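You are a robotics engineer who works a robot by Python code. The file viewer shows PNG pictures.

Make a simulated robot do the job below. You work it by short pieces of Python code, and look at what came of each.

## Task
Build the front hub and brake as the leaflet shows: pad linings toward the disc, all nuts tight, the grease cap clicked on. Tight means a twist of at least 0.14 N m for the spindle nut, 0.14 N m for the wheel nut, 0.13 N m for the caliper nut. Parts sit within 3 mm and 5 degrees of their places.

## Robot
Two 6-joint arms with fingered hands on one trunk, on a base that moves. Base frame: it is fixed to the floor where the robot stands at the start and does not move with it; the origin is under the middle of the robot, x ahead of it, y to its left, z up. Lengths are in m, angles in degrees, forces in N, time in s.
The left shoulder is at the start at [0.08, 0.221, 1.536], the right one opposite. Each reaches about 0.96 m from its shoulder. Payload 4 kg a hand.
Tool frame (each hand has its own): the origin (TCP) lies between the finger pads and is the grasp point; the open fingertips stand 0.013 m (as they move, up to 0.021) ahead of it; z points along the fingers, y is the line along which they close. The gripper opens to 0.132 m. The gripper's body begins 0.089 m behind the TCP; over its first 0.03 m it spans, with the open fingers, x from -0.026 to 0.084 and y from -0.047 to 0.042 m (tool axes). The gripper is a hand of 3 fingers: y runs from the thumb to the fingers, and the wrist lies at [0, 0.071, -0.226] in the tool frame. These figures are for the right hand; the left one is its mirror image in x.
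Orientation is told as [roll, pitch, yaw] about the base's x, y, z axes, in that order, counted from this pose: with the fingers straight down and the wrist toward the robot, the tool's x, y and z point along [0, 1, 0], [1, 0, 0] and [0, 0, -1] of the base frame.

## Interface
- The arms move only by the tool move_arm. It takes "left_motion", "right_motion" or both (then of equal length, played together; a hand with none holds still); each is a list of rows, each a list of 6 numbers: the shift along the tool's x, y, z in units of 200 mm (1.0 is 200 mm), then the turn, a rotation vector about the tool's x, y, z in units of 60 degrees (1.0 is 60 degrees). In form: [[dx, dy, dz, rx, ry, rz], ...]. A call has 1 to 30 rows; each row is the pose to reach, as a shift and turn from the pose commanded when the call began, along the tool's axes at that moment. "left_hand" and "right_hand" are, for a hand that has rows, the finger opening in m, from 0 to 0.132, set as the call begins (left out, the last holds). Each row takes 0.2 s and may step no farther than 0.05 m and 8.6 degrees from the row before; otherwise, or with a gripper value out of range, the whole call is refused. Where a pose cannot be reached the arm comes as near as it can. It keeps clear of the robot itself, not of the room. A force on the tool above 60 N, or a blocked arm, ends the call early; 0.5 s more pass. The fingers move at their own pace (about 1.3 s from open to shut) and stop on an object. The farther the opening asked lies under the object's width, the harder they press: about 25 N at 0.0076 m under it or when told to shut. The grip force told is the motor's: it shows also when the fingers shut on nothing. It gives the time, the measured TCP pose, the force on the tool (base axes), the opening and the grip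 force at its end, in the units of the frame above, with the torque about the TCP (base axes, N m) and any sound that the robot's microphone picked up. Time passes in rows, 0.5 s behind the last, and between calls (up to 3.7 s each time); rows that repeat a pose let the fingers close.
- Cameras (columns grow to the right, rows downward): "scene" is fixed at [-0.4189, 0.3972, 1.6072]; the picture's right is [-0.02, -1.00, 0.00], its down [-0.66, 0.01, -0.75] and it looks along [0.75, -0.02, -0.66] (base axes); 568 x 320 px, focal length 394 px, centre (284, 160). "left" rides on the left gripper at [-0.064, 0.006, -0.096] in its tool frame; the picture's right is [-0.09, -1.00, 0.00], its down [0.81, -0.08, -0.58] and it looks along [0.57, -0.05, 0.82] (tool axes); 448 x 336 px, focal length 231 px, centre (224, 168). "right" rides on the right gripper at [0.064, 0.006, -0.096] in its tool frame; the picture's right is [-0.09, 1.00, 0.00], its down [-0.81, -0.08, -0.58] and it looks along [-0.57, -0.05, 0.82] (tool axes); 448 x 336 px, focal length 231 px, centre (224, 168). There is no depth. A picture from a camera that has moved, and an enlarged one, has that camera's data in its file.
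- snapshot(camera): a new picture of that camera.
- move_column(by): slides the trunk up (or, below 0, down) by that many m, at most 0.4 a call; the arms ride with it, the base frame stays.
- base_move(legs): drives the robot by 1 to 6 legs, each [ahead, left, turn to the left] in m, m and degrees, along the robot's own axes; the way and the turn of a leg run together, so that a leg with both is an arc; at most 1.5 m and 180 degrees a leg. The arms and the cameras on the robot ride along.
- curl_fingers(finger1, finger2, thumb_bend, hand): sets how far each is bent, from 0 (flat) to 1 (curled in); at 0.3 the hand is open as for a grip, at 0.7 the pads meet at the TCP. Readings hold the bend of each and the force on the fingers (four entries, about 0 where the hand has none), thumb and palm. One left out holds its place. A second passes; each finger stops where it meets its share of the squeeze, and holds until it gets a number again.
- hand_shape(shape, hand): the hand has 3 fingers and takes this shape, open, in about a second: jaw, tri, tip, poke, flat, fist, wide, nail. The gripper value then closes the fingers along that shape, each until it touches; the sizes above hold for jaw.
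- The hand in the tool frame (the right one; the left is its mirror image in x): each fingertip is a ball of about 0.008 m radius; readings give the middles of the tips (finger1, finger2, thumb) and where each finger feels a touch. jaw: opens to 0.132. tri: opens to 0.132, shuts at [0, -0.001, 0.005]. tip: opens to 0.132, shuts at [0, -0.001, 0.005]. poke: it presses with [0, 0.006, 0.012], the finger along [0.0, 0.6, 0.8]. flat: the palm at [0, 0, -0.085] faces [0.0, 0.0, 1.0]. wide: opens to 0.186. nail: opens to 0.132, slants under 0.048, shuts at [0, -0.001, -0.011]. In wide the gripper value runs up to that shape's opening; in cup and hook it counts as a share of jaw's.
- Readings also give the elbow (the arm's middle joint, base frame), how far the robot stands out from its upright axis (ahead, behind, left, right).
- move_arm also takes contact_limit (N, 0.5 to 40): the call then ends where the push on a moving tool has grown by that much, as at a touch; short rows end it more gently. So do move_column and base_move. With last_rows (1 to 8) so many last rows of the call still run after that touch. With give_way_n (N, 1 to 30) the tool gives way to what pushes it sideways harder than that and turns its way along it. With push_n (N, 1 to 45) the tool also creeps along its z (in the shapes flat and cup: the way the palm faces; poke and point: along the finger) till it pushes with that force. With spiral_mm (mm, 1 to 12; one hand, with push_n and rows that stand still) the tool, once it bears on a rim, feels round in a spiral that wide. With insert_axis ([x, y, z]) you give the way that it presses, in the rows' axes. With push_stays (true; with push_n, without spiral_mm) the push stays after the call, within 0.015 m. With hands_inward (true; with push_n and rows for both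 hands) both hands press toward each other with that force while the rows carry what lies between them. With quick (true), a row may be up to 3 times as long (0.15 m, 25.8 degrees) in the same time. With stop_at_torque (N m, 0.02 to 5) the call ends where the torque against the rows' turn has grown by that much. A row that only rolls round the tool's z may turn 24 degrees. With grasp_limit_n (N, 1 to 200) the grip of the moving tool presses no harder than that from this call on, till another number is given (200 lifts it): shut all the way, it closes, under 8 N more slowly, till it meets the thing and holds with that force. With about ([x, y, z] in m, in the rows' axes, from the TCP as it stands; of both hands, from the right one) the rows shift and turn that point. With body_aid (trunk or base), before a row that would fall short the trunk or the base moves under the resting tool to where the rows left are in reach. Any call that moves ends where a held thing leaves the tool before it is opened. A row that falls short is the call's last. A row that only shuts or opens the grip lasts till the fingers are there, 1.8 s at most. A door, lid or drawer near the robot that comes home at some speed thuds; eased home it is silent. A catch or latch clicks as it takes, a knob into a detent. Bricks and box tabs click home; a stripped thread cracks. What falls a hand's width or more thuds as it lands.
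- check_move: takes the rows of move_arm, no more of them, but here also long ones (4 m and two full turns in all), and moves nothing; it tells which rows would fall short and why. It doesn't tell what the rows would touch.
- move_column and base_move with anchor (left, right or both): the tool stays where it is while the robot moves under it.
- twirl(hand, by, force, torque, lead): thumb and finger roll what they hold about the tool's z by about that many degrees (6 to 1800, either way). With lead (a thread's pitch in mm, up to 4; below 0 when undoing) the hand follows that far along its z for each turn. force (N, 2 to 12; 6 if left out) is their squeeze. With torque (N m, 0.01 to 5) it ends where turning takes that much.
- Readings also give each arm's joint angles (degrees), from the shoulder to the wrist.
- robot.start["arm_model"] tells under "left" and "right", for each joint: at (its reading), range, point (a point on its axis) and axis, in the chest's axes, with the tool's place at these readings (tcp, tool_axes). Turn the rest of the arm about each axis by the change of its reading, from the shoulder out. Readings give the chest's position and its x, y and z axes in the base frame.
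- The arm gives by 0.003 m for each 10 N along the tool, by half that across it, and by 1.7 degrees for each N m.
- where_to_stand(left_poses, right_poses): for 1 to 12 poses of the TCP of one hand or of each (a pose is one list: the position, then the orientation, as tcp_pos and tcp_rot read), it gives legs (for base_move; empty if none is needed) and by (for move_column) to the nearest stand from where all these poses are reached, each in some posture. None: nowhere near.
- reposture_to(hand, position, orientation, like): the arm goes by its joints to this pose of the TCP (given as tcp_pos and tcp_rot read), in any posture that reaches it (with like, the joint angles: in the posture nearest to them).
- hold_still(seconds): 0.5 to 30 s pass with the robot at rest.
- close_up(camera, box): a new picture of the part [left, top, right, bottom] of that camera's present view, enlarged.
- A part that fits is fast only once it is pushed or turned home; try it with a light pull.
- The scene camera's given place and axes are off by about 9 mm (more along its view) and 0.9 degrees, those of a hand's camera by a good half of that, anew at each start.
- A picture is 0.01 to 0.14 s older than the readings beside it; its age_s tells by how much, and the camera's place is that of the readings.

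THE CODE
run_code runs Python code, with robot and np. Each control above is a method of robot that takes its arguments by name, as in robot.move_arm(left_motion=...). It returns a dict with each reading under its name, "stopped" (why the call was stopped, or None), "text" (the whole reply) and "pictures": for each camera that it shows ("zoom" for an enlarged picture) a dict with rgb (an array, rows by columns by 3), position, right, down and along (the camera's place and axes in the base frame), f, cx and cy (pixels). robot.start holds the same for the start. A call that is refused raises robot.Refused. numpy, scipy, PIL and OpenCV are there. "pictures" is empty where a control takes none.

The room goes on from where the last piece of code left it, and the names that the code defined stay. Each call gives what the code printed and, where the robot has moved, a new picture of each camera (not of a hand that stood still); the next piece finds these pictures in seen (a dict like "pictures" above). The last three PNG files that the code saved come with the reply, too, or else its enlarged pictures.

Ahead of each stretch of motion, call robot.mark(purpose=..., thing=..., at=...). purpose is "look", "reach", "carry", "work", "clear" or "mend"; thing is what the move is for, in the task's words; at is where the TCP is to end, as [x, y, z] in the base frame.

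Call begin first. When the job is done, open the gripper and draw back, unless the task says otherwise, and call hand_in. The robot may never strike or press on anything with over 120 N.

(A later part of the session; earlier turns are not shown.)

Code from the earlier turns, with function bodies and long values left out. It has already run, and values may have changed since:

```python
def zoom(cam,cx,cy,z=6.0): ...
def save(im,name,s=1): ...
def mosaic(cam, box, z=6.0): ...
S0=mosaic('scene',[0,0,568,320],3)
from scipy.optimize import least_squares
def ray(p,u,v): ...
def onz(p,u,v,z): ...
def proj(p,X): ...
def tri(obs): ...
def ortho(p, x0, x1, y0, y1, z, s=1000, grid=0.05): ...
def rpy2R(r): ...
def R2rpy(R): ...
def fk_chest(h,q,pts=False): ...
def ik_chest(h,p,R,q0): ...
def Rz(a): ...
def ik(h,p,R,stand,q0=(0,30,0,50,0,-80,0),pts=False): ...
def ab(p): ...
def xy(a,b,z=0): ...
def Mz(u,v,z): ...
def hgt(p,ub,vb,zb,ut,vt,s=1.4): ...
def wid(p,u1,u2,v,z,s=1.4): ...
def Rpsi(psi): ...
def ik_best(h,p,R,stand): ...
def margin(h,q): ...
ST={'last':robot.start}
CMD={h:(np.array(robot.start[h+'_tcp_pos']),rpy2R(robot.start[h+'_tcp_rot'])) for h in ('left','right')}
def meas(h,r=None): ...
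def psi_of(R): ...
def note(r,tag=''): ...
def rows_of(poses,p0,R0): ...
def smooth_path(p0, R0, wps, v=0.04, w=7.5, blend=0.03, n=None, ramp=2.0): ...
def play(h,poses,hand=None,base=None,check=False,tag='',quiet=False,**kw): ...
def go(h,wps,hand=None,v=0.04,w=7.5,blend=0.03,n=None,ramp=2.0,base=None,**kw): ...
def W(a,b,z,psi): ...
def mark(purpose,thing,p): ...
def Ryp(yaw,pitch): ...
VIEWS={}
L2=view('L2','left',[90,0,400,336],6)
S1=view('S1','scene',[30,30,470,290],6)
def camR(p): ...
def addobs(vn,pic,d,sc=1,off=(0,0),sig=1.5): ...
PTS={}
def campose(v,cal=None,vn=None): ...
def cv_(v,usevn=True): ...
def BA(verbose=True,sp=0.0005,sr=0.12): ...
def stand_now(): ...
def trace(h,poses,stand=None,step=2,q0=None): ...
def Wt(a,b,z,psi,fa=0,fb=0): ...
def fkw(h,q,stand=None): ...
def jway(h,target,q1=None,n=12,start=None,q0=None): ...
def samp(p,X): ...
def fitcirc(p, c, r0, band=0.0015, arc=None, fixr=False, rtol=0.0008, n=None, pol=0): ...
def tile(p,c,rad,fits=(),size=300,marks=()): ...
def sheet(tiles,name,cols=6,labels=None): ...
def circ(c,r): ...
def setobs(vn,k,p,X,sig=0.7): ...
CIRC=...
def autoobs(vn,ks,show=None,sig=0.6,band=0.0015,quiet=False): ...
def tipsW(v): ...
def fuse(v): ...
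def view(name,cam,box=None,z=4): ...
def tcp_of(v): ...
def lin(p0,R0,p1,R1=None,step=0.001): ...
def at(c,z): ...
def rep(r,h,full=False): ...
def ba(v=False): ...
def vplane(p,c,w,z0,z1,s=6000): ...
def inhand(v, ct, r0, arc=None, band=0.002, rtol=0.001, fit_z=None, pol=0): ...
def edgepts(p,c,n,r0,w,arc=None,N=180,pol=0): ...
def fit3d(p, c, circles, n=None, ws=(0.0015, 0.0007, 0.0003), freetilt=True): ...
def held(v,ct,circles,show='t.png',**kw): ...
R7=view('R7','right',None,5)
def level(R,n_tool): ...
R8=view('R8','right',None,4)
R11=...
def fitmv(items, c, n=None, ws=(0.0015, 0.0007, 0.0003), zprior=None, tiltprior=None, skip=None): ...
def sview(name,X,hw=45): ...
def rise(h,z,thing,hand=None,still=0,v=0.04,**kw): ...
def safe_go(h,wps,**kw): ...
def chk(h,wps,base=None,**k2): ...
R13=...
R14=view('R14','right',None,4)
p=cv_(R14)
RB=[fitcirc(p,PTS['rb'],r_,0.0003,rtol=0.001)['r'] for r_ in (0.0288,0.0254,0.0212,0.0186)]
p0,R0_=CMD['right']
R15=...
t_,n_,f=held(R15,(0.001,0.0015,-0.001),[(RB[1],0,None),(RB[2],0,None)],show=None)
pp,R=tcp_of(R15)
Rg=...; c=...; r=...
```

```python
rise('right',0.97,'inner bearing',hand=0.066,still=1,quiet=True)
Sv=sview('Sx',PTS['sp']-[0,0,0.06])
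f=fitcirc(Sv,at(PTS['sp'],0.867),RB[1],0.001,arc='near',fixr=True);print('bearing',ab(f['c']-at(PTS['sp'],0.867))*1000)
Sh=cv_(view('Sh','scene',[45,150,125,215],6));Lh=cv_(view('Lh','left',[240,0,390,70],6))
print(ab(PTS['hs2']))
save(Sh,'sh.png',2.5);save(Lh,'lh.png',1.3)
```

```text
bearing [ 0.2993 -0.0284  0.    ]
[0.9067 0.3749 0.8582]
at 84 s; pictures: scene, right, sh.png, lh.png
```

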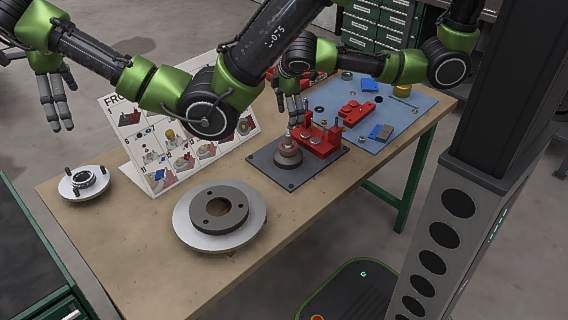

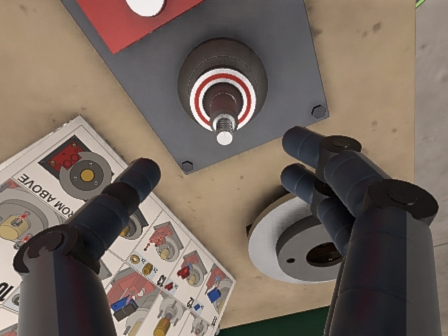

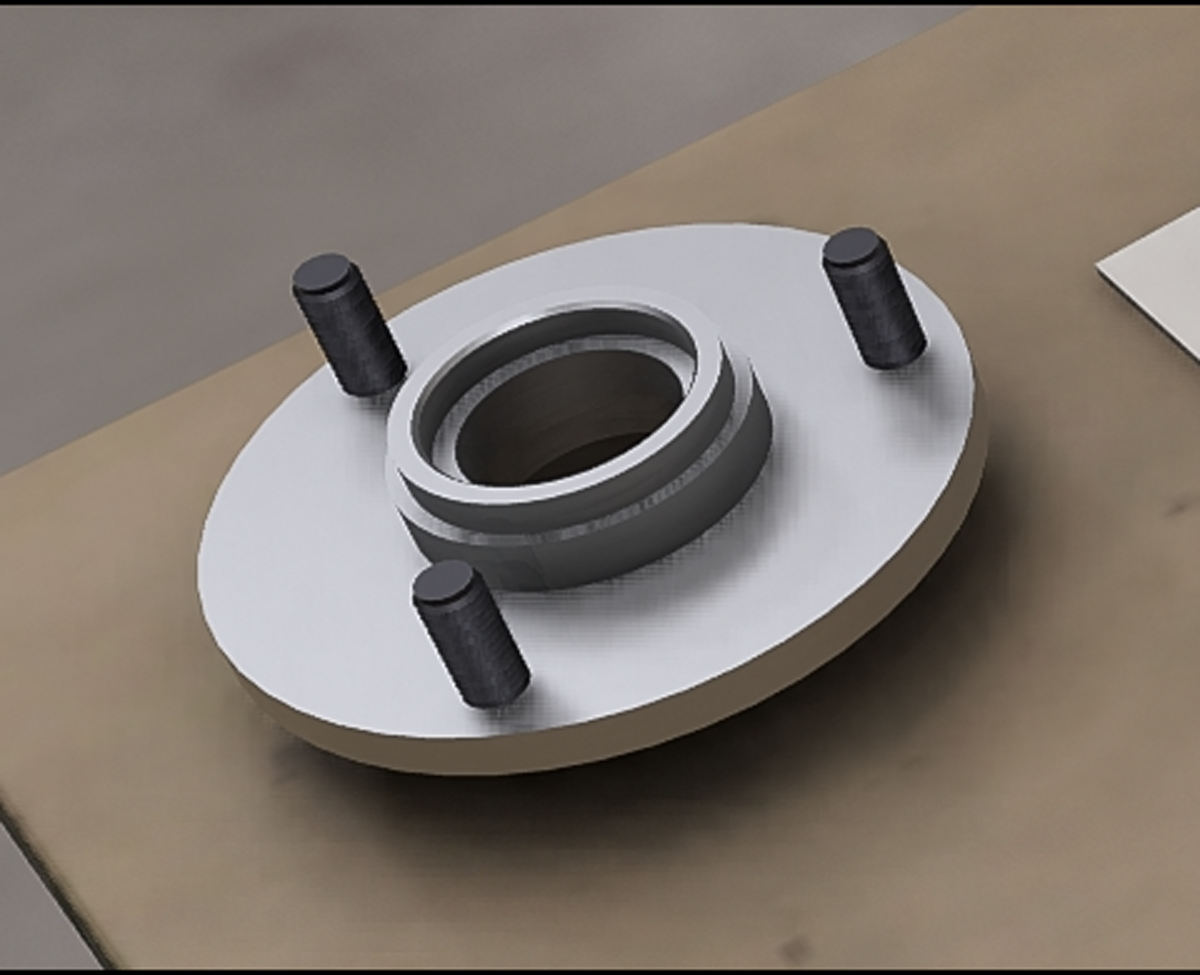

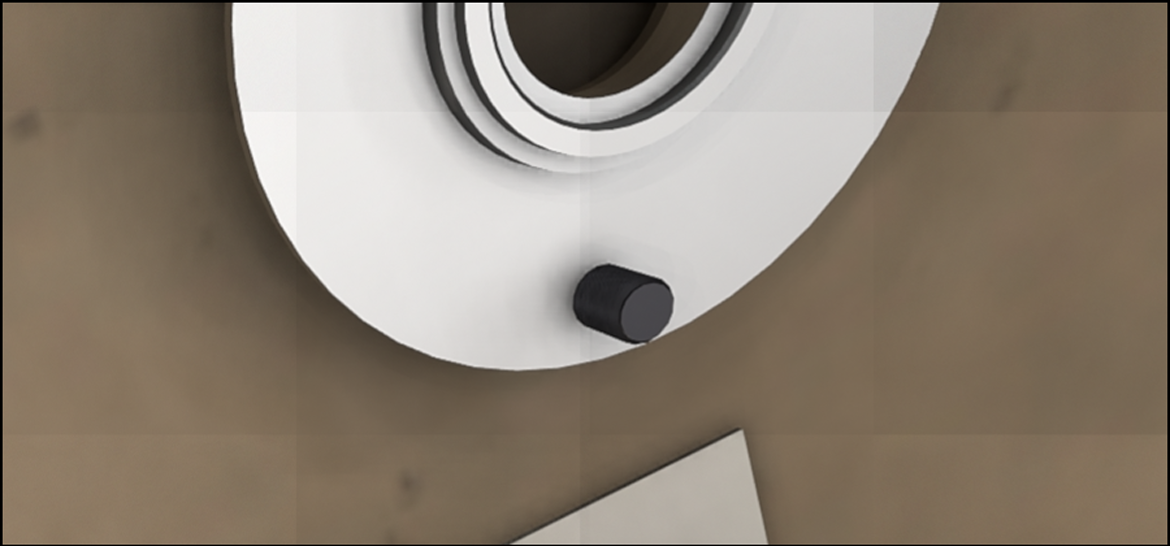

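```python
X,e=tri([(Sh,852/2.5,246/2.5),(Lh,646/1.3,312/1.3)]);print(ab(X),e);zs=X[2]
st=[onz(Sh,u/2.5,v/2.5,zs) for u,v in [(322,272),(852,246),(443,580)]]
hc=np.mean(st,0);print('centre',ab(hc),[(round(np.linalg.norm(s-hc),4),round(np.degrees(np.arctan2(ab(s-hc)[1],ab(s-hc)[0])),1)) for s in st])
for z in np.arange(0.826,0.842,0.002):
    out=[]
    for P_,uv,s in ((Sh,[(198,570),(440,738),(700,686),(905,545),(972,390),(720,224),(250,455)],2.5),(Lh,[(520,370),(330,293),(240,120),(800,235),(925,40)],1.3)):
        Q=np.array([onz(P_,u/s,v/s,z) for u,v in uv]);sol=least_squares(lambda y:np.linalg.norm(Q[:,:2]-y[:2],axis=1)-y[2],[hc[0],hc[1],0.06]).x;out.append((ab(np.r_[sol[:2],0])[:2],round(sol[2],4)))
    print(round(z,3),out)
```

```text
[0.905  0.3743 0.8602] [0.2, 0.2]
centre [0.9151 0.4296 0.8602] [(np.float64(0.056), np.float64(19.8)), (np.float64(0.056), np.float64(-100.4)), (np.float64(0.0558), np.float64(139.7))]
0.826 [(array([0.9222, 0.4283]), np.float64(0.0682)), (array([0.9168, 0.4286]), np.float64(0.0693))]
0.828 [(array([0.9198, 0.4287]), np.float64(0.068)), (array([0.9162, 0.4289]), np.float64(0.069))]
0.83 [(array([0.9173, 0.429 ]), np.float64(0.0678)), (array([0.9156, 0.4291]), np.float64(0.0687))]
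0.832 [(array([0.9149, 0.4294]), np.float64(0.0677)), (array([0.915 , 0.4293]), np.float64(0.0683))]
0.834 [(array([0.9124, 0.4298]), np.float64(0.0675)), (array([0.9144, 0.4295]), np.float64(0.068))]
0.836 [(array([0.91  , 0.4302]), np.float64(0.0673)), (array([0.9138, 0.4297]), np.float64(0.0677))]
0.838 [(array([0.9076, 0.4306]), np.float64(0.0671)), (array([0.9132, 0.43  ]), np.float64(0.0674))]
0.84 [(array([0.9051, 0.4309]), np.float64(0.067)), (array([0.9126, 0.4302]), np.float64(0.0671))]
0.842 [(array([0.9027, 0.4313]), np.float64(0.0668)), (array([0.912 , 0.4304]), np.float64(0.0667))]
at 84 s; pictures: none, as the robot has not moved
```

```python
HUBC=hc.copy()
Sc=cv_(S1)
for z in (1.04,1.06,1.08): print(z,ab(onz(cv_(dict(S0,cam='scene')),293,298,z)),ab(onz(cv_(dict(S0,cam='scene')),673,136,z)))
print(ab(PTS['leafc']),ab(onz(cv_(dict(S0,cam='scene')),462,596,0.805)))
CMD['left']=tcp_of(L2);CMD['right']=meas('right')
wl=[W(0.90,0.435,1.135,165)];wr=[W(0.66,-0.24,1.03,145),W(0.781,-0.575,1.105,110)]
PR=smooth_path(*CMD['right'],wr);PL=smooth_path(*CMD['left'],wl,n=len(PR))
trace('left',PL,step=5);trace('right',PR,step=5)
print(robot.check_move(left_motion=rows_of(PL,*CMD['left']),right_motion=rows_of(PR,*CMD['right']))['text'])
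st=list(stand_now());st[3]-=0.24
for z in (0.89,0.815): print(ik('left',*W(0.915,0.43,z,165),st,ST['last']['left_joint angles'],True))
print(ik('right',*W(0.781,-0.575,0.824,110),st,ST['last']['right_joint angles'],True))
```

```text
1.04 [0.9371 0.3123 1.04  ] [ 0.9535 -0.1226  1.04  ]
1.06 [0.9031 0.3215 1.06  ] [ 0.9189 -0.0982  1.06  ]
1.08 [0.8691 0.3308 1.08  ] [ 0.8843 -0.0738  1.08  ]
[ 0.7649 -0.1005  0.8037] [0.7461 0.3161 0.805 ]
1 [0.7622 0.4205 1.1612] psi 150 [  38.   32.    0.   90.   37. -102.  127.] m 13 
6 [0.8066 0.4252 1.1528] psi 155 [ 36.  36.   0.  81.  34. -94. 129.] m 21 
11 [0.8533 0.4301 1.1439] psi 160 [ 33.  41.   0.  70.  31. -86. 132.] m 29 
16 [0.8977 0.4348 1.1354] psi 165 [ 31.  48.   0.  57.  28. -76. 134.] m 38 
17 [0.9   0.435 1.135] psi 165 [ 31.  48.   0.  56.  28. -76. 134.] m 38 
1 [ 0.6029 -0.0691  0.9735] psi 159 [ -46.   -0.    0.  103.  -36.  -86. -116.] m 29 
6 [ 0.6568 -0.2303  1.0264] psi 146 [ -22.   -4.    0.  115.  -32.  -87. -130.] m 28 
11 [ 0.7187 -0.4025  1.0664] psi 128 [   4.    6.    0.  111.  -29.  -88. -139.] m 27 
16 [ 0.7779 -0.5664  1.1031] psi 111 [  21.   24.    0.   93.  -29.  -88. -138.] m 27 
17 [ 0.781 -0.575  1.105] psi 110 [  22.   25.    0.   92.  -29.  -88. -138.] m 27 
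every row is in reach
left fingertips at the last pose, as now bent (base frame): [[0.282, 0.909, 1.13], [0.294, 0.888, 1.13], [0.419, 0.97, 1.132]]
right fingertips at the last pose, as now bent (base frame): [[0.921, 0.128, 1.097], [0.931, 0.15, 1.097], [1.0, 0.102, 1.097]]
(array([ 29.8118,  50.1655,   0.    ,  50.8305,  28.2409, -72.6196, 133.5683]), np.float64(3.3444232758102527e-13), array([[0.1165, 0.2797, 1.4002],
       [0.1168, 0.28  , 1.2965],
       [0.2071, 0.5796, 1.0865],
       [0.2401, 0.6895, 1.0705],
       [0.3056, 0.9081, 1.1157],
       [0.3451, 0.9296, 1.062 ]]))
(array([ 29.8239,  50.8006,   0.    ,  37.0964,  31.0176, -61.2239, 126.5286]), np.float64(1.7406669171126924e-12), array([[0.1165, 0.2797, 1.4002],
       [0.1168, 0.28  , 1.2965],
       [0.2077, 0.5819, 1.09  ],
       [0.2388, 0.6854, 1.0484],
       [0.3055, 0.9081, 1.0407],
       [0.3451, 0.9296, 0.987 ]]))
(array([  21.621 ,   22.8338,    0.    ,   87.3089,  -29.0757,  -82.2903, -135.0159]), np.float64(2.2020788283235987e-13), array([[ 0.4205, -0.0407,  1.4001],
       [ 0.4208, -0.0404,  1.2965],
       [ 0.5891,  0.0277,  0.9663],
       [ 0.6966,  0.0709,  0.9687],
       [ 0.899 ,  0.1521,  1.0496],
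       [ 0.9393,  0.132 ,  0.996 ]]))
at 84 s; pictures: scene
```

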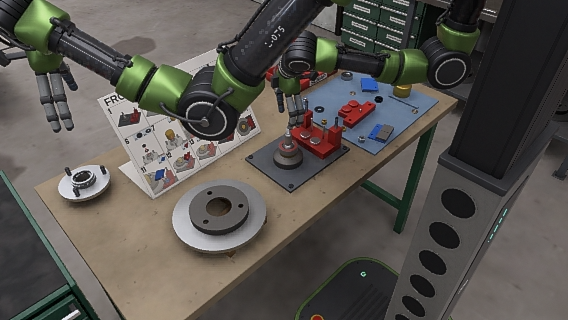

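```python
def play2(PL,PR,lh=None,rh=None,**kw):
    a=dict(left_motion=rows_of(PL,*CMD['left']),right_motion=rows_of(PR,*CMD['right']))
    if lh is not None: a['left_hand']=float(lh)
    if rh is not None: a['right_hand']=float(rh)
    r=robot.move_arm(**a,**kw)
    for h,P in (('left',PL),('right',PR)): CMD[h]=meas(h,r) if r['stopped'] else P[-1]
    note(r);rep(r,'left');rep(r,'right');return r
def column(by,**kw):
    r=note(robot.move_column(by=by,**kw))
    for h in CMD: CMD[h]=meas(h);rep(r,h)
    print(r['chest position']);return r
wl=[W(0.912,0.432,1.12,165)];wr=[W(0.66,-0.24,1.02,145),W(0.781,-0.575,1.09,110)]
PR=smooth_path(*CMD['right'],wr);PL=smooth_path(*CMD['left'],wl,n=len(PR))
mark('reach','hub',at(HUBC,0.82))
r=play2(PL,PR,rh=0.062)
L3=view('L3','left',None,4)
r=note(robot.hand_shape(shape='wide',hand='left'));rep(r,'left')
r=column(-0.22)
L4=view('L4','left',None,4);R16=view('R16','right',None,4)
save(L3,'l3.png',0.6);save(L4,'l4.png',0.7);save(R16,'r.png',0.6)
```

```text
t=87.4 left ab [0.9109 0.4302 1.1214] psi 164.6 tilt [0.08 0.29] F [0.  0.9 0.2] T [0.014 0.015 0.03 ] open 0.132 grip 0.1
   tips [[-0.0115, 0.0741, 0.0053], [0.0122, 0.0744, 0.0049], [-0.0003, -0.0751, 0.0033]] ff [0.1, 0.0, 0.0, 0.1, 0.0, 0.1] q [30.4, 48.1, 0.0, 54.0, 28.5, -73.6, 133.2]
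t=87.4 right ab [ 0.7799 -0.5764  1.0875] psi 110.2 tilt [-0.1   0.28] F [ 0.4  0.2 -0.6] T [ 0.029 -0.013  0.01 ] open 0.0616 grip 0.1
   tips [[0.0119, 0.038, 0.0049], [-0.0115, 0.0392, 0.0054], [-0.0002, -0.0402, 0.0039]] ff [0.0, 0.0, 0.1, 0.0, 0.0, 0.1] q [22.1, 23.2, 0.0, 91.5, -28.2, -86.0, -137.5]
t=88.3 left ab [0.911  0.4302 1.1213] psi 164.6 tilt [0.11 0.39] F [ 0.7 -0.8 -0.2] T [-0.014 -0.     0.   ] open 0.1857 grip 0.1
   tips [[-0.0117, 0.1017, -0.012], [0.0115, 0.102, -0.0116], [-0.0004, -0.1036, -0.0141]] ff [0.0, 0.0, 0.1, 0.0, 0.0, 0.1] q [30.4, 48.1, 0.0, 54.1, 28.5, -73.6, 133.1]
t=91.4 left ab [0.9116 0.4307 0.9015] psi 164.6 tilt [0.11 0.39] F [ 0.5 -0.3 -0.6] T [-0.029  0.013  0.   ] open 0.1858 grip 0.0
   tips [[-0.0119, 0.1025, -0.0125], [0.0118, 0.1025, -0.0125], [-0.0004, -0.1036, -0.0141]] ff [0.1, 0.0, 0.0, 0.0, 0.2, 0.1] q [30.4, 48.3, 0.0, 53.9, 28.5, -73.6, 133.2]
t=91.4 right ab [ 0.7813 -0.577   0.8674] psi 110.1 tilt [-0.07  0.19] F [-0.4  0.6 -0.4] T [-0.021 -0.008  0.02 ] open 0.0616 grip 0.0
   tips [[0.0119, 0.038, 0.0049], [-0.0115, 0.0392, 0.0054], [-0.0002, -0.0402, 0.0039]] ff [0.0, 0.1, 0.0, 0.1, 0.0, 0.1] q [22.0, 23.4, 0.0, 91.5, -28.3, -86.2, -137.5]
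[0.217, 0.0694, 1.316]
at 91 s; pictures: scene, right, left, l3.png, l4.png, r.png
```

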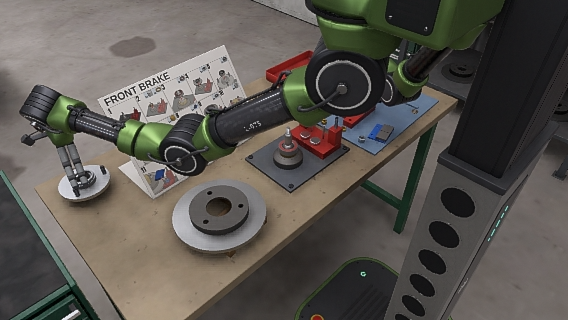

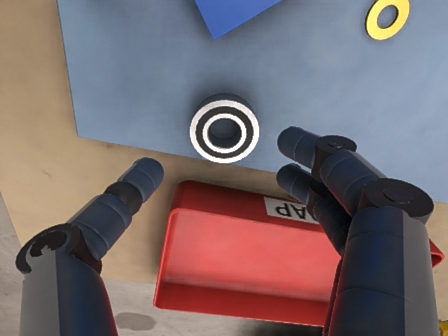

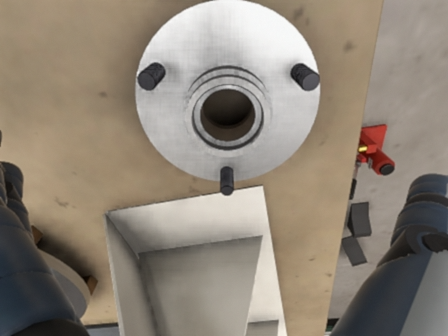

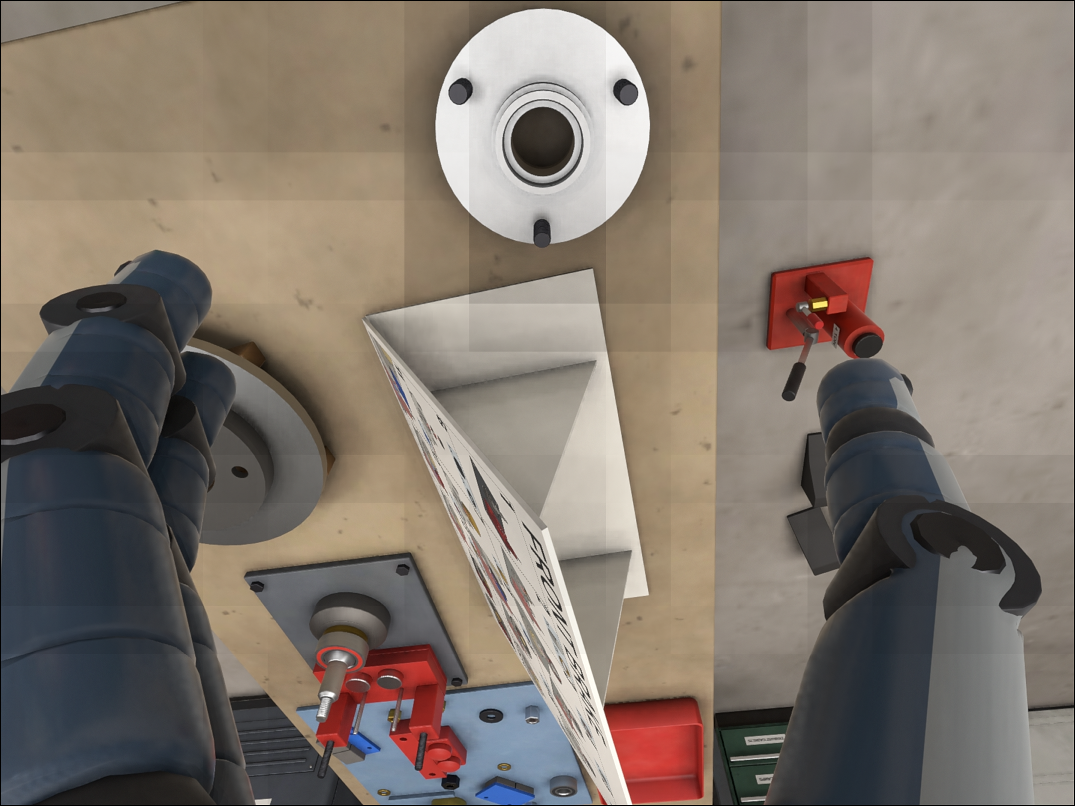

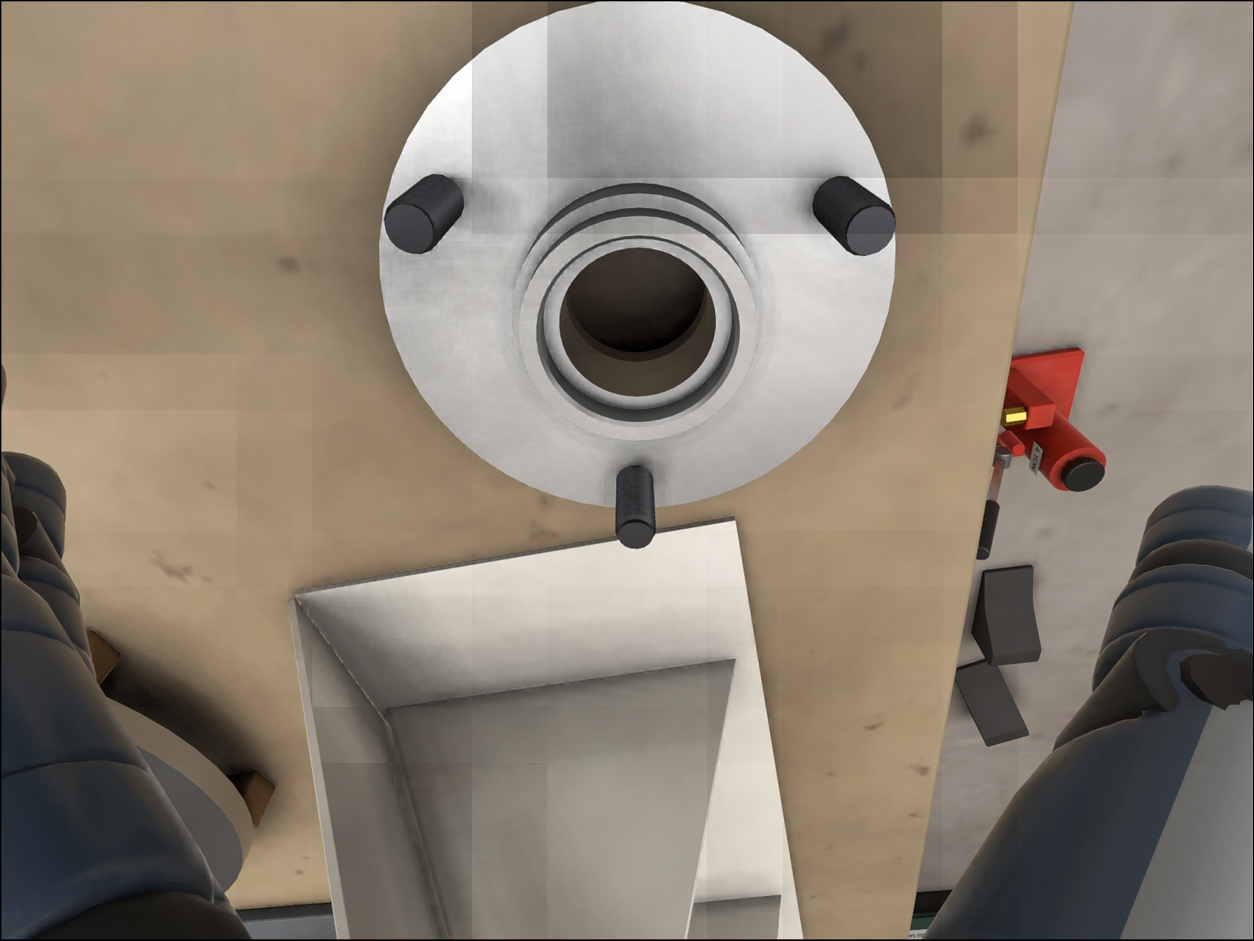

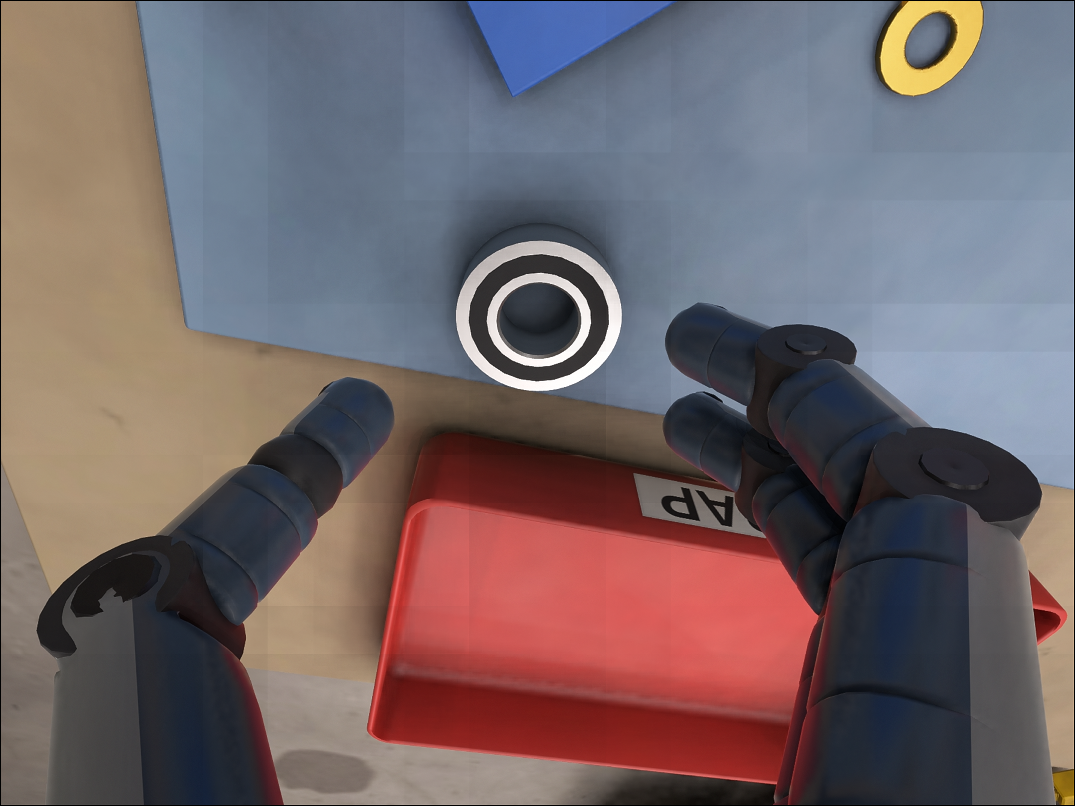

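```python
addobs('L3',L3,dict(hs3=(458,92),hs1=(628,92),hs2=(542,238),boltA=(402,570),boltB=(257,587),boltC=(456,683),sp=(321,718),dh1=(239,472)),0.6,sig=1.2)
addobs('L4',L4,dict(hs3=(409,228),hs1=(871,230),hs2=(636,534)),0.7,sig=1.2)
addobs('S1',VIEWS['Sh'],dict(hs1=(322,272),hs2=(852,246),hs3=(443,580)),2.5,sig=2.5)
addobs('L2',VIEWS['Lh'],dict(hs2=(646,312)),1.3,sig=1)
autoobs('R16',['bb'],band=0.002);addobs('R16',R16,dict(gw1=(931,39)),0.6,sig=2)
sd=ba()
for k in ('hs1','hs2','hs3'): CIRC[k]=0.005
autoobs('L4',['hs1','hs2','hs3']);autoobs('L3',['hs1','hs2','hs3','dh1']);sd=ba(True)
HUBC=np.mean([PTS[k] for k in ('hs1','hs2','hs3')],0);print([ab(PTS[k]) for k in ('hs1','hs2','hs3')],ab(HUBC))
# hub circles: radius and height from two views
def two(c,r0,z0,vs,arcs,zr=0.004):
    best=None
    for z in np.arange(z0-zr,z0+zr,0.0005):
        fs=[fitcirc(cv_(v),at(c,z),r0,0.0003,a_,rtol=0.001) for v,a_ in zip(vs,arcs)]
        if None in fs: continue
        s=sum(f['frac']/(0.3+f['rms'])-np.linalg.norm(f['c']-at(c,z))*2000 for f in fs)
        if best is None or s>best[0]: best=(s,z,[round(f['r'],5) for f in fs],[round(f['rms'],2) for f in fs])
    return best
print('flange',two(HUBC,0.068,0.832,[L3,L4],[None,None]))
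print('bore',two(HUBC,0.019,0.844,[L3,L4],[None,None]))
print('seat',two(HUBC,0.0245,0.851,[L3,L4],[None,None]))
p=cv_(R16);BB=[fitcirc(p,PTS['bb'],r_,0.0003,rtol=0.001)['r'] for r_ in (0.0238,0.0199,0.015,0.012)];print(BB,ab(PTS['bb']))
```

```text
R16 bb [ 0.39 -0.64  0.  ] 19.74 1.0 0.33 
chi2 123.5 dof 292
scene [  5.64  -1.05 -10.74  -0.73  -0.39  -0.16] +- [1.16 1.45 1.14 0.05 0.05 0.05]
left [ 2.02  1.75 -2.33  0.04 -0.03  0.01] +- [0.53 0.82 0.98 0.06 0.06 0.05]
right [ 1.89 -5.73 -6.14 -0.1   0.1   0.27] +- [0.26 0.75 1.   0.05 0.05 0.04]
L4 hs1 [ 0.03 -0.31  0.  ] 4.98 0.96 0.51 
L4 hs2 [-0.18 -0.74  0.  ] 4.93 0.92 0.44 
L4 hs3 [-0.09 -0.21  0.  ] 4.97 0.91 0.47 
L3 hs1 [ 0.27 -1.26  0.  ] 5.3 0.91 0.63 
L3 hs2 [-0.14 -1.75  0.  ] 5.17 0.89 0.62 
L3 hs3 [-0.24 -1.15  0.  ] 5.36 0.93 0.61 
L3 dh1 [-0.07 -0.92  0.  ] 6.81 1.0 0.11 
chi2 131.0 dof 292
scene [  5.28  -0.91 -10.09  -0.73  -0.37  -0.15] +- [1.11 1.45 1.1  0.05 0.05 0.05]
left [ 2.3   1.5  -2.11  0.05 -0.05  0.01] +- [0.52 0.81 0.97 0.06 0.06 0.05]
right [ 1.84 -5.99 -5.85 -0.11  0.1   0.28] +- [0.26 0.75 1.   0.05 0.05 0.04]
S1 n 37 rms 0.64 vn  []
L0 n 7 rms 0.49 vn [-0.15  0.02 -0.1  -0.    0.03 -0.04] []
L1 n 26 rms 0.58 vn [ 0.1  -0.11 -0.13  0.01  0.01  0.08] []
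L2 n 28 rms 0.96 vn [-0.1  -0.35  0.04  0.   -0.03 -0.07] []
R1 n 12 rms 0.42 vn [ 0.34 -0.17 -0.25  0.04 -0.01 -0.  ] []
R0 n 1 rms 0.94 vn [-0.13  0.09 -0.06  0.01  0.01  0.01] []
R2 n 9 rms 0.34 vn [ 0.13  0.06  0.39  0.   -0.02 -0.  ] []
R3 n 11 rms 0.3 vn [-0.45  0.24  0.11 -0.02  0.02 -0.05] []
R4 n 5 rms 0.22 vn [-0.37 -0.42  0.3   0.01 -0.    0.03] []
R6 n 12 rms 0.59 vn [-0.18  0.13  0.5   0.09  0.02  0.06] []
R7 n 5 rms 1.03 vn [ 0.31 -0.   -0.43  0.04 -0.03  0.07] []
R8 n 6 rms 0.51 vn [ 0.62 -0.15 -0.19 -0.   -0.   -0.02] []
R9 n 4 rms 0.26 vn [ 0.26 -0.3  -0.3  -0.01 -0.02  0.  ] []
R11 n 10 rms 0.46 vn [ 0.25  0.07  0.04 -0.06  0.02 -0.06] []
R12 n 5 rms 0.28 vn [ 0.38 -0.29 -0.06 -0.01 -0.01 -0.01] []
R13 n 8 rms 0.61 vn [-0.08  0.37 -0.39 -0.04  0.02  0.01] []
R14 n 2 rms 0.32 vn [ 0.18  0.58  0.28  0.01 -0.01 -0.  ] []
R15 n 5 rms 1.0 vn [-0.26 -0.14 -0.01  0.03 -0.03 -0.04] []
L3 n 8 rms 0.8 vn [-0.3   0.43  0.06 -0.04  0.03  0.01] []
L4 n 3 rms 0.23 vn [ 0.   -0.14  0.08  0.    0.01  0.01] []
R16 n 2 rms 0.69 vn [-0.54  0.1   0.09  0.    0.03 -0.01] []
[array([0.9692, 0.449 , 0.8595]), array([0.9061, 0.375 , 0.8599]), array([0.8732, 0.4665, 0.8598])] [0.9162 0.4302 0.8598]
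flange (np.float64(3.1222459377184864), np.float64(0.8314999999999996), [np.float64(0.06835), np.float64(0.06837)], [np.float64(0.22), np.float64(0.33)])
bore (np.float64(4.82374150037818), np.float64(0.8439999999999995), [np.float64(0.01981), np.float64(0.01994)], [np.float64(0.07), np.float64(0.11)])
seat (np.float64(4.058330343980886), np.float64(0.8519999999999994), [np.float64(0.02483), np.float64(0.0249)], [np.float64(0.11), np.float64(0.14)])
[np.float64(0.023452680201376374), np.float64(0.01976317131903018), np.float64(0.014741279463792079), np.float64(0.011981791091654622)] [ 0.78   -0.5732  0.8239]
at 91 s; pictures: none, as the robot has not moved
```

```python
HUB=dict(fl=(0.06836,0.8315),bore=(0.0199,0.844),seat=(0.02487,0.852),stud=0.8598)
CMD['left']=tcp_of(L4);CMD['right']=tcp_of(R16)
Rl=Rpsi(165);cl=HUBC-Rl@[0,0.0005,0];Rr=Rpsi(110);cr=PTS['bb']-Rr@[0,0.0015,0]
PL=smooth_path(*CMD['left'],[(at(cl,0.88),Rl),(at(cl,0.827),Rl)],v=0.015,blend=0.008)
PR=smooth_path(*CMD['right'],[(at(cr,0.858),Rr),(at(cr,0.8255),Rr)],v=0.015,blend=0.005,n=len(PL))
r=play2(PL,PR,lh=0.152)
L5=view('L5','left',None,4);save(L5,'l.png',0.6)
Sv=sview('Sx',HUBC);save(tile(Sv,HUBC,0.12,[],700),'t.png')
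```

```text
t=93.7 left ab [0.917  0.4289 0.8263] psi 165.1 tilt [ 0.04 -0.63] F [-0.7 -0.   0.6] T [-0.007  0.007 -0.01 ] open 0.1491 grip 0.0
   tips [[-0.0122, 0.0842, -0.0012], [0.0118, 0.0839, -0.0004], [-0.0001, -0.0848, -0.0015]] ff [0.0, 0.0, 0.1, 0.1, 0.1, 0.1] q [30.1, 50.5, 0.0, 37.1, 31.9, -60.9, 126.1]
t=93.7 right ab [ 0.7803 -0.5744  0.8246] psi 110.0 tilt [ 0.13 -0.06] F [-0.2  0.6  0.5] T [-0.021  0.007  0.   ] open 0.0616 grip 0.1
   tips [[0.0119, 0.038, 0.0049], [-0.0115, 0.0392, 0.0054], [-0.0002, -0.0402, 0.0039]] ff [0.0, 0.1, 0.1, 0.1, 0.0, 0.1] q [21.7, 21.3, 0.0, 87.0, -29.0, -80.2, -134.1]
at 94 s; pictures: scene, right, left, l.png, t.png
```

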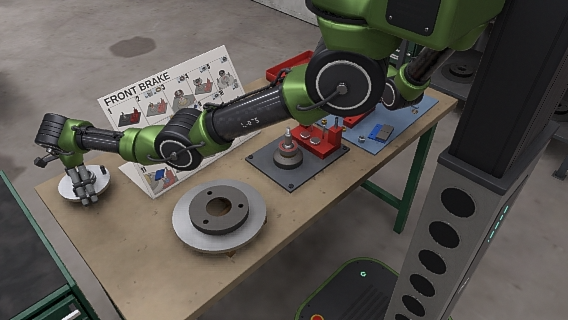

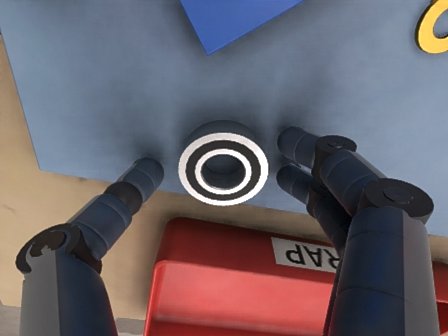

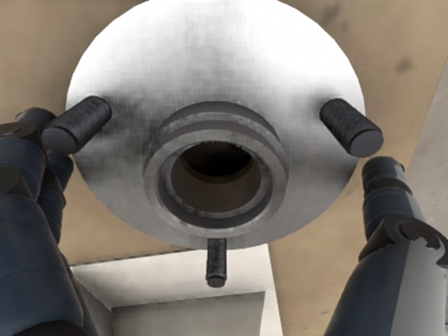

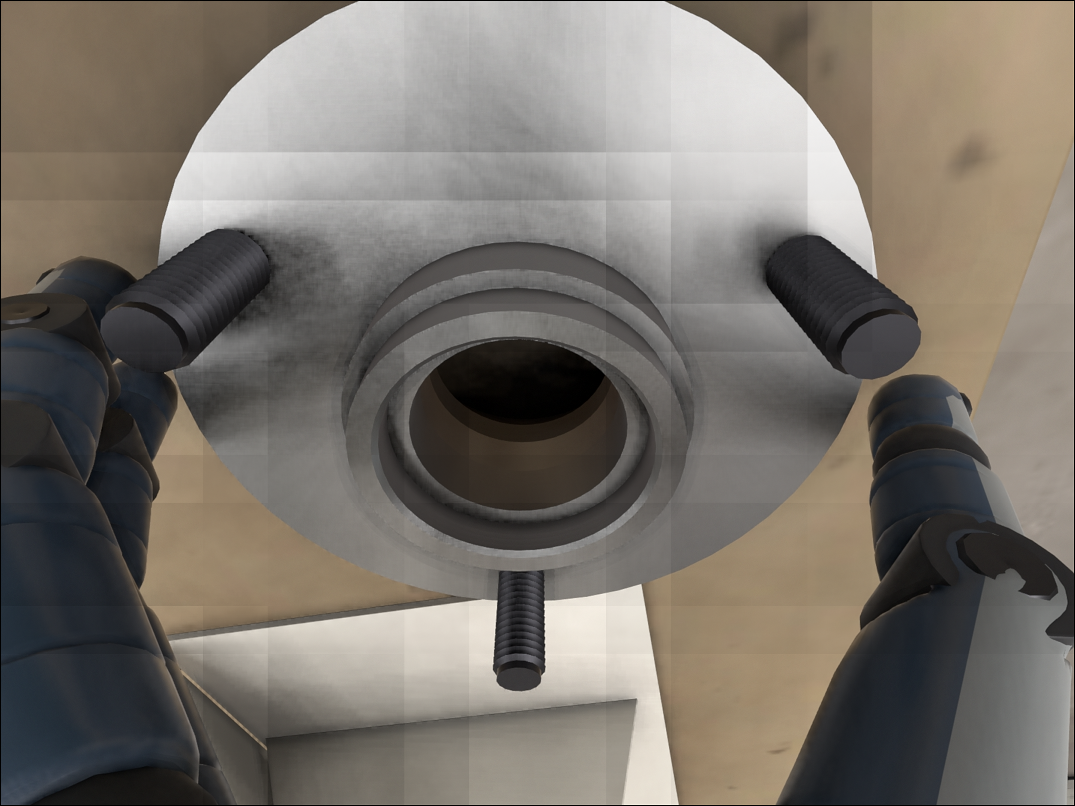

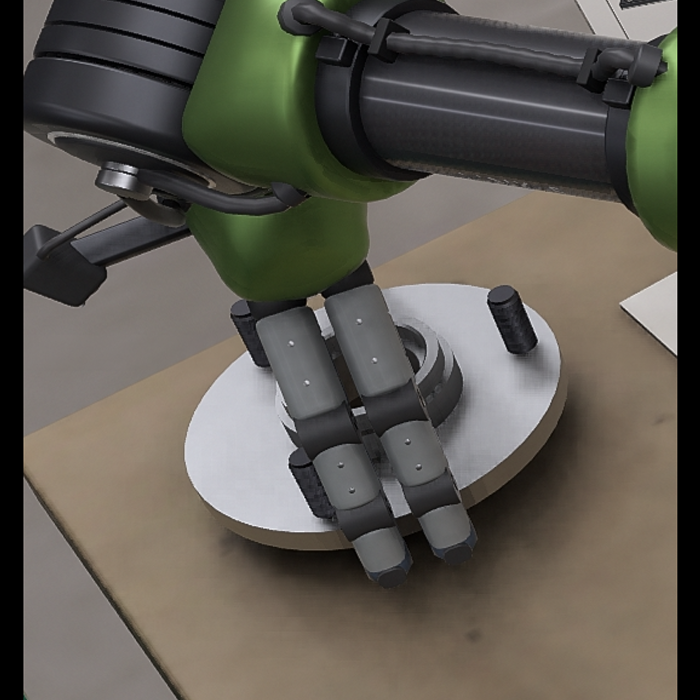

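```python
r=play2([CMD['left']]*4,[CMD['right']]*4,lh=0.0,rh=0.0)
L5=view('L5','left',None,4);save(L5,'l.png',0.6)
```

```text
t=95.7 left ab [0.9158 0.4294 0.8268] psi 165.2 tilt [ 0.48 -0.54] F [-0.3  0.7  2.2] T [-0.058 -0.207  0.04 ] open 0.1294 grip 24.4
   tips [[-0.0115, 0.0742, 0.0048], [0.0128, 0.0745, 0.0048], [0.0004, -0.0741, 0.004]] ff [15.3, 15.2, 0.0, 0.0, 29.2, 0.1] q [30.2, 50.1, 0.0, 37.8, 32.1, -61.1, 126.1]
   >> left_touch: [[-0.0117, 0.0681, -0.0075], [0.011, 0.0666, -0.0055], [-0.0001, -0.0656, -0.0054]]
t=95.7 right ab [ 0.7802 -0.5745  0.8243] psi 110.0 tilt [0.09 0.03] F [-0.3  0.6  0. ] T [0.007 0.021 0.04 ] open 0.0403 grip 13.5
   tips [[0.0109, 0.0283, 0.0052], [-0.0114, 0.0281, 0.0054], [-0.0002, -0.0281, 0.0034]] ff [6.3, 6.8, 0.0, 0.0, 13.0, 0.0] q [21.7, 21.3, 0.0, 86.9, -29.0, -80.2, -134.0]
   >> right_touch: [[0.0105, 0.022, 0.0052], [-0.0081, 0.0229, 0.0053], [-0.0006, -0.0214, 0.0033]]
at 96 s; pictures: scene, right, left, l.png
```

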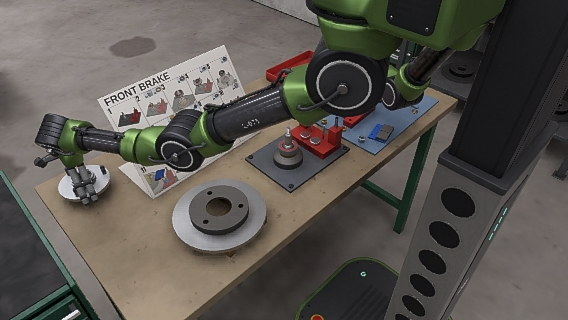

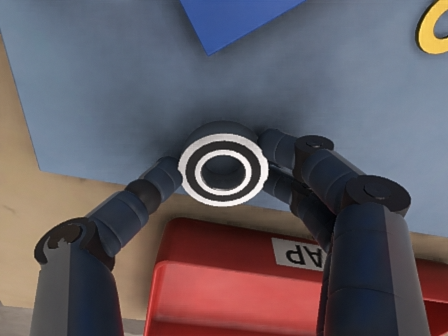

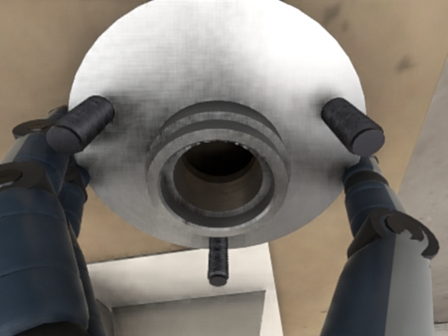

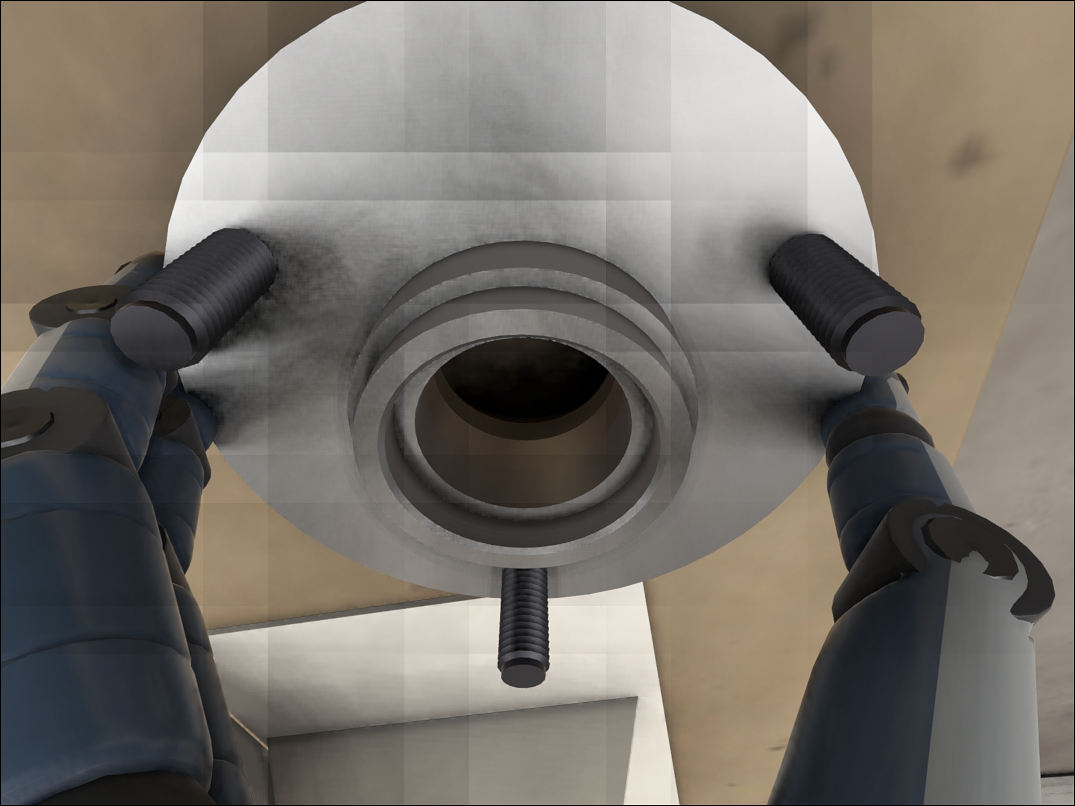

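```python
def hubfit(v,t0,show='t.png'):
    return held(v,t0,[(HUB['seat'][0],0,None),(HUB['bore'][0],HUB['bore'][1]-HUB['seat'][1],'near'),(HUB['fl'][0],HUB['fl'][1]-HUB['seat'][1],None)],show=show)
t0,n0,f=hubfit(L5,(0,0,-0.025),None)
mark('carry','hub',at(PTS['sp'],0.88))
r=column(0.025)
L6=view('L6','left',None,4)
t_,n_,f=hubfit(L6,t0)
```

```text
in hand mm [ -0.55   0.43 -25.45] tilt deg [ 0.32 -0.5 ] inliers 0.9
t=96.9 left ab [0.9201 0.4281 0.8512] psi 165.2 tilt [-0.1  -0.39] F [ 4.5 -1.1 -1.8] T [ 0.014  0.015 -0.03 ] open 0.1043 grip 25.1
   tips [[-0.0121, 0.0427, 0.0093], [0.0119, 0.0437, 0.0088], [0.0009, -0.0418, 0.0092]] ff [0.2, 0.1, 0.0, 0.1, 4.5, 0.0] q [30.0, 50.5, 0.0, 37.1, 31.7, -61.0, 126.3]
   >> left_touch: [-, -, [0.0001, -0.0345, 0.0084]]
t=96.9 right ab [ 0.7801 -0.5759  0.8495] psi 110.0 tilt [0. 0.] F [-0.1 -0.  -0.4] T [-0.021 -0.008 -0.02 ] open 0.0403 grip 14.0
   tips [[0.0109, 0.0283, 0.0052], [-0.0114, 0.0281, 0.0054], [-0.0002, -0.0281, 0.0034]] ff [6.3, 6.8, 0.0, 0.1, 13.0, 0.0] q [21.8, 21.3, 0.0, 86.9, -29.0, -80.1, -134.1]
   >> right_touch: [[0.0099, 0.0215, 0.0047], [-0.009, 0.0225, 0.0043], [0.0003, -0.0208, 0.0035]]
[0.2176, 0.0701, 1.3412]
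in hand mm [ -0.31   0.95 -24.77] tilt deg [-0.13 -0.06] inliers 0.46
at 97 s; pictures: scene, right, left, t.png
```

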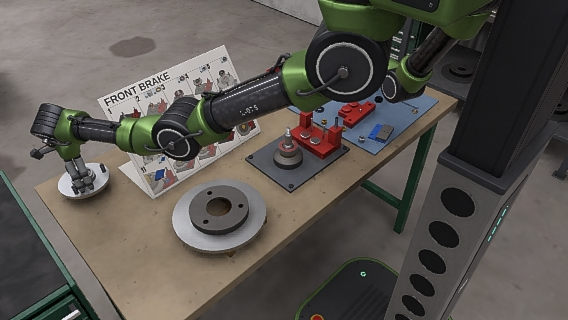

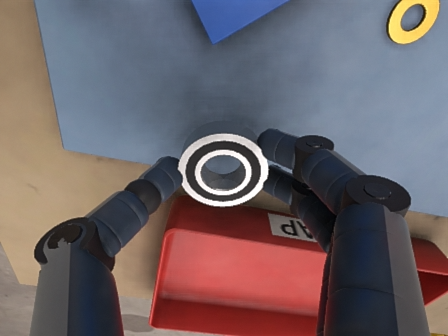

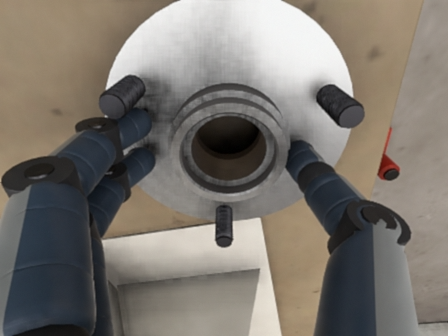

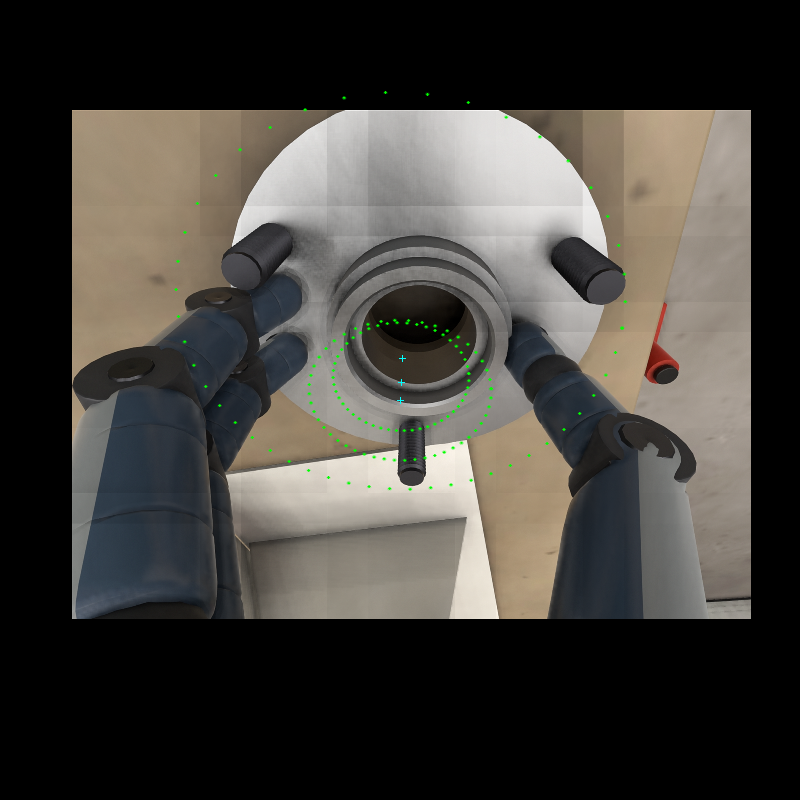

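```python
print(r['text'][-600:])
r=note(robot.hold_still(seconds=0.5));rep(r,'left');print(r['left_bend'])
L6=view('L6','left',None,4);save(L6,'l.png',0.7)
Sv=sview('Sx',HUBC);save(tile(Sv,HUBC,0.1,[circ(at(HUBC,0.8315),0.0684)],800),'t.png')
```

```text
r forces: [6.3, 6.8, 0.0, 0.1, 13.0, 0.0]
right_fingertips: [[0.0109, 0.0283, 0.0052], [-0.0114, 0.0281, 0.0054], [-0.0002, -0.0281, 0.0034]]
right_touch: [[0.0099, 0.0215, 0.0047], [-0.009, 0.0225, 0.0043], [0.0003, -0.0208, 0.0035]]
right_joint angles: [21.8, 21.3, 0.0, 86.9, -29.0, -80.1, -134.1]
right_elbow: [0.5824, 0.0225, 1.0061]
trunk travel left (down, up): [-0.594, 0.246]
robot x, y, heading: [0.2126, 0.0669, 43.4]
stands out: [0.788, 0.29, 0.619, 0.544]
chest position: [0.2176, 0.0701, 1.3412]
chest axes: [[0.7259, 0.6878, -0.0046], [-0.6878, 0.7259, -0.0001], [0.0033, 0.0033, 1.0]]
t=97.4 left ab [0.9159 0.428  0.8484] psi 165.2 tilt [-0.13 -0.48] F [ 0.8 -1.8 -5.6] T [ 0.027  0.057 -0.07 ] open 0.0532 grip 25.0
   tips [[-0.0121, 0.0355, 0.0063], [0.0119, 0.0354, 0.0057], [-0.0004, -0.0363, 0.0036]] ff [14.7, 14.3, 0.0, 0.1, 30.0, 0.0] q [30.1, 50.3, 0.0, 37.2, 31.8, -61.0, 126.1]
   >> left_touch: [[-0.0088, 0.0306, 0.0061], [0.01, 0.0306, 0.0058], [0.0, -0.0313, 0.0043]]
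[0.53, 0.54, 0.54]
at 97 s; pictures: scene, left, l.png, t.png
```

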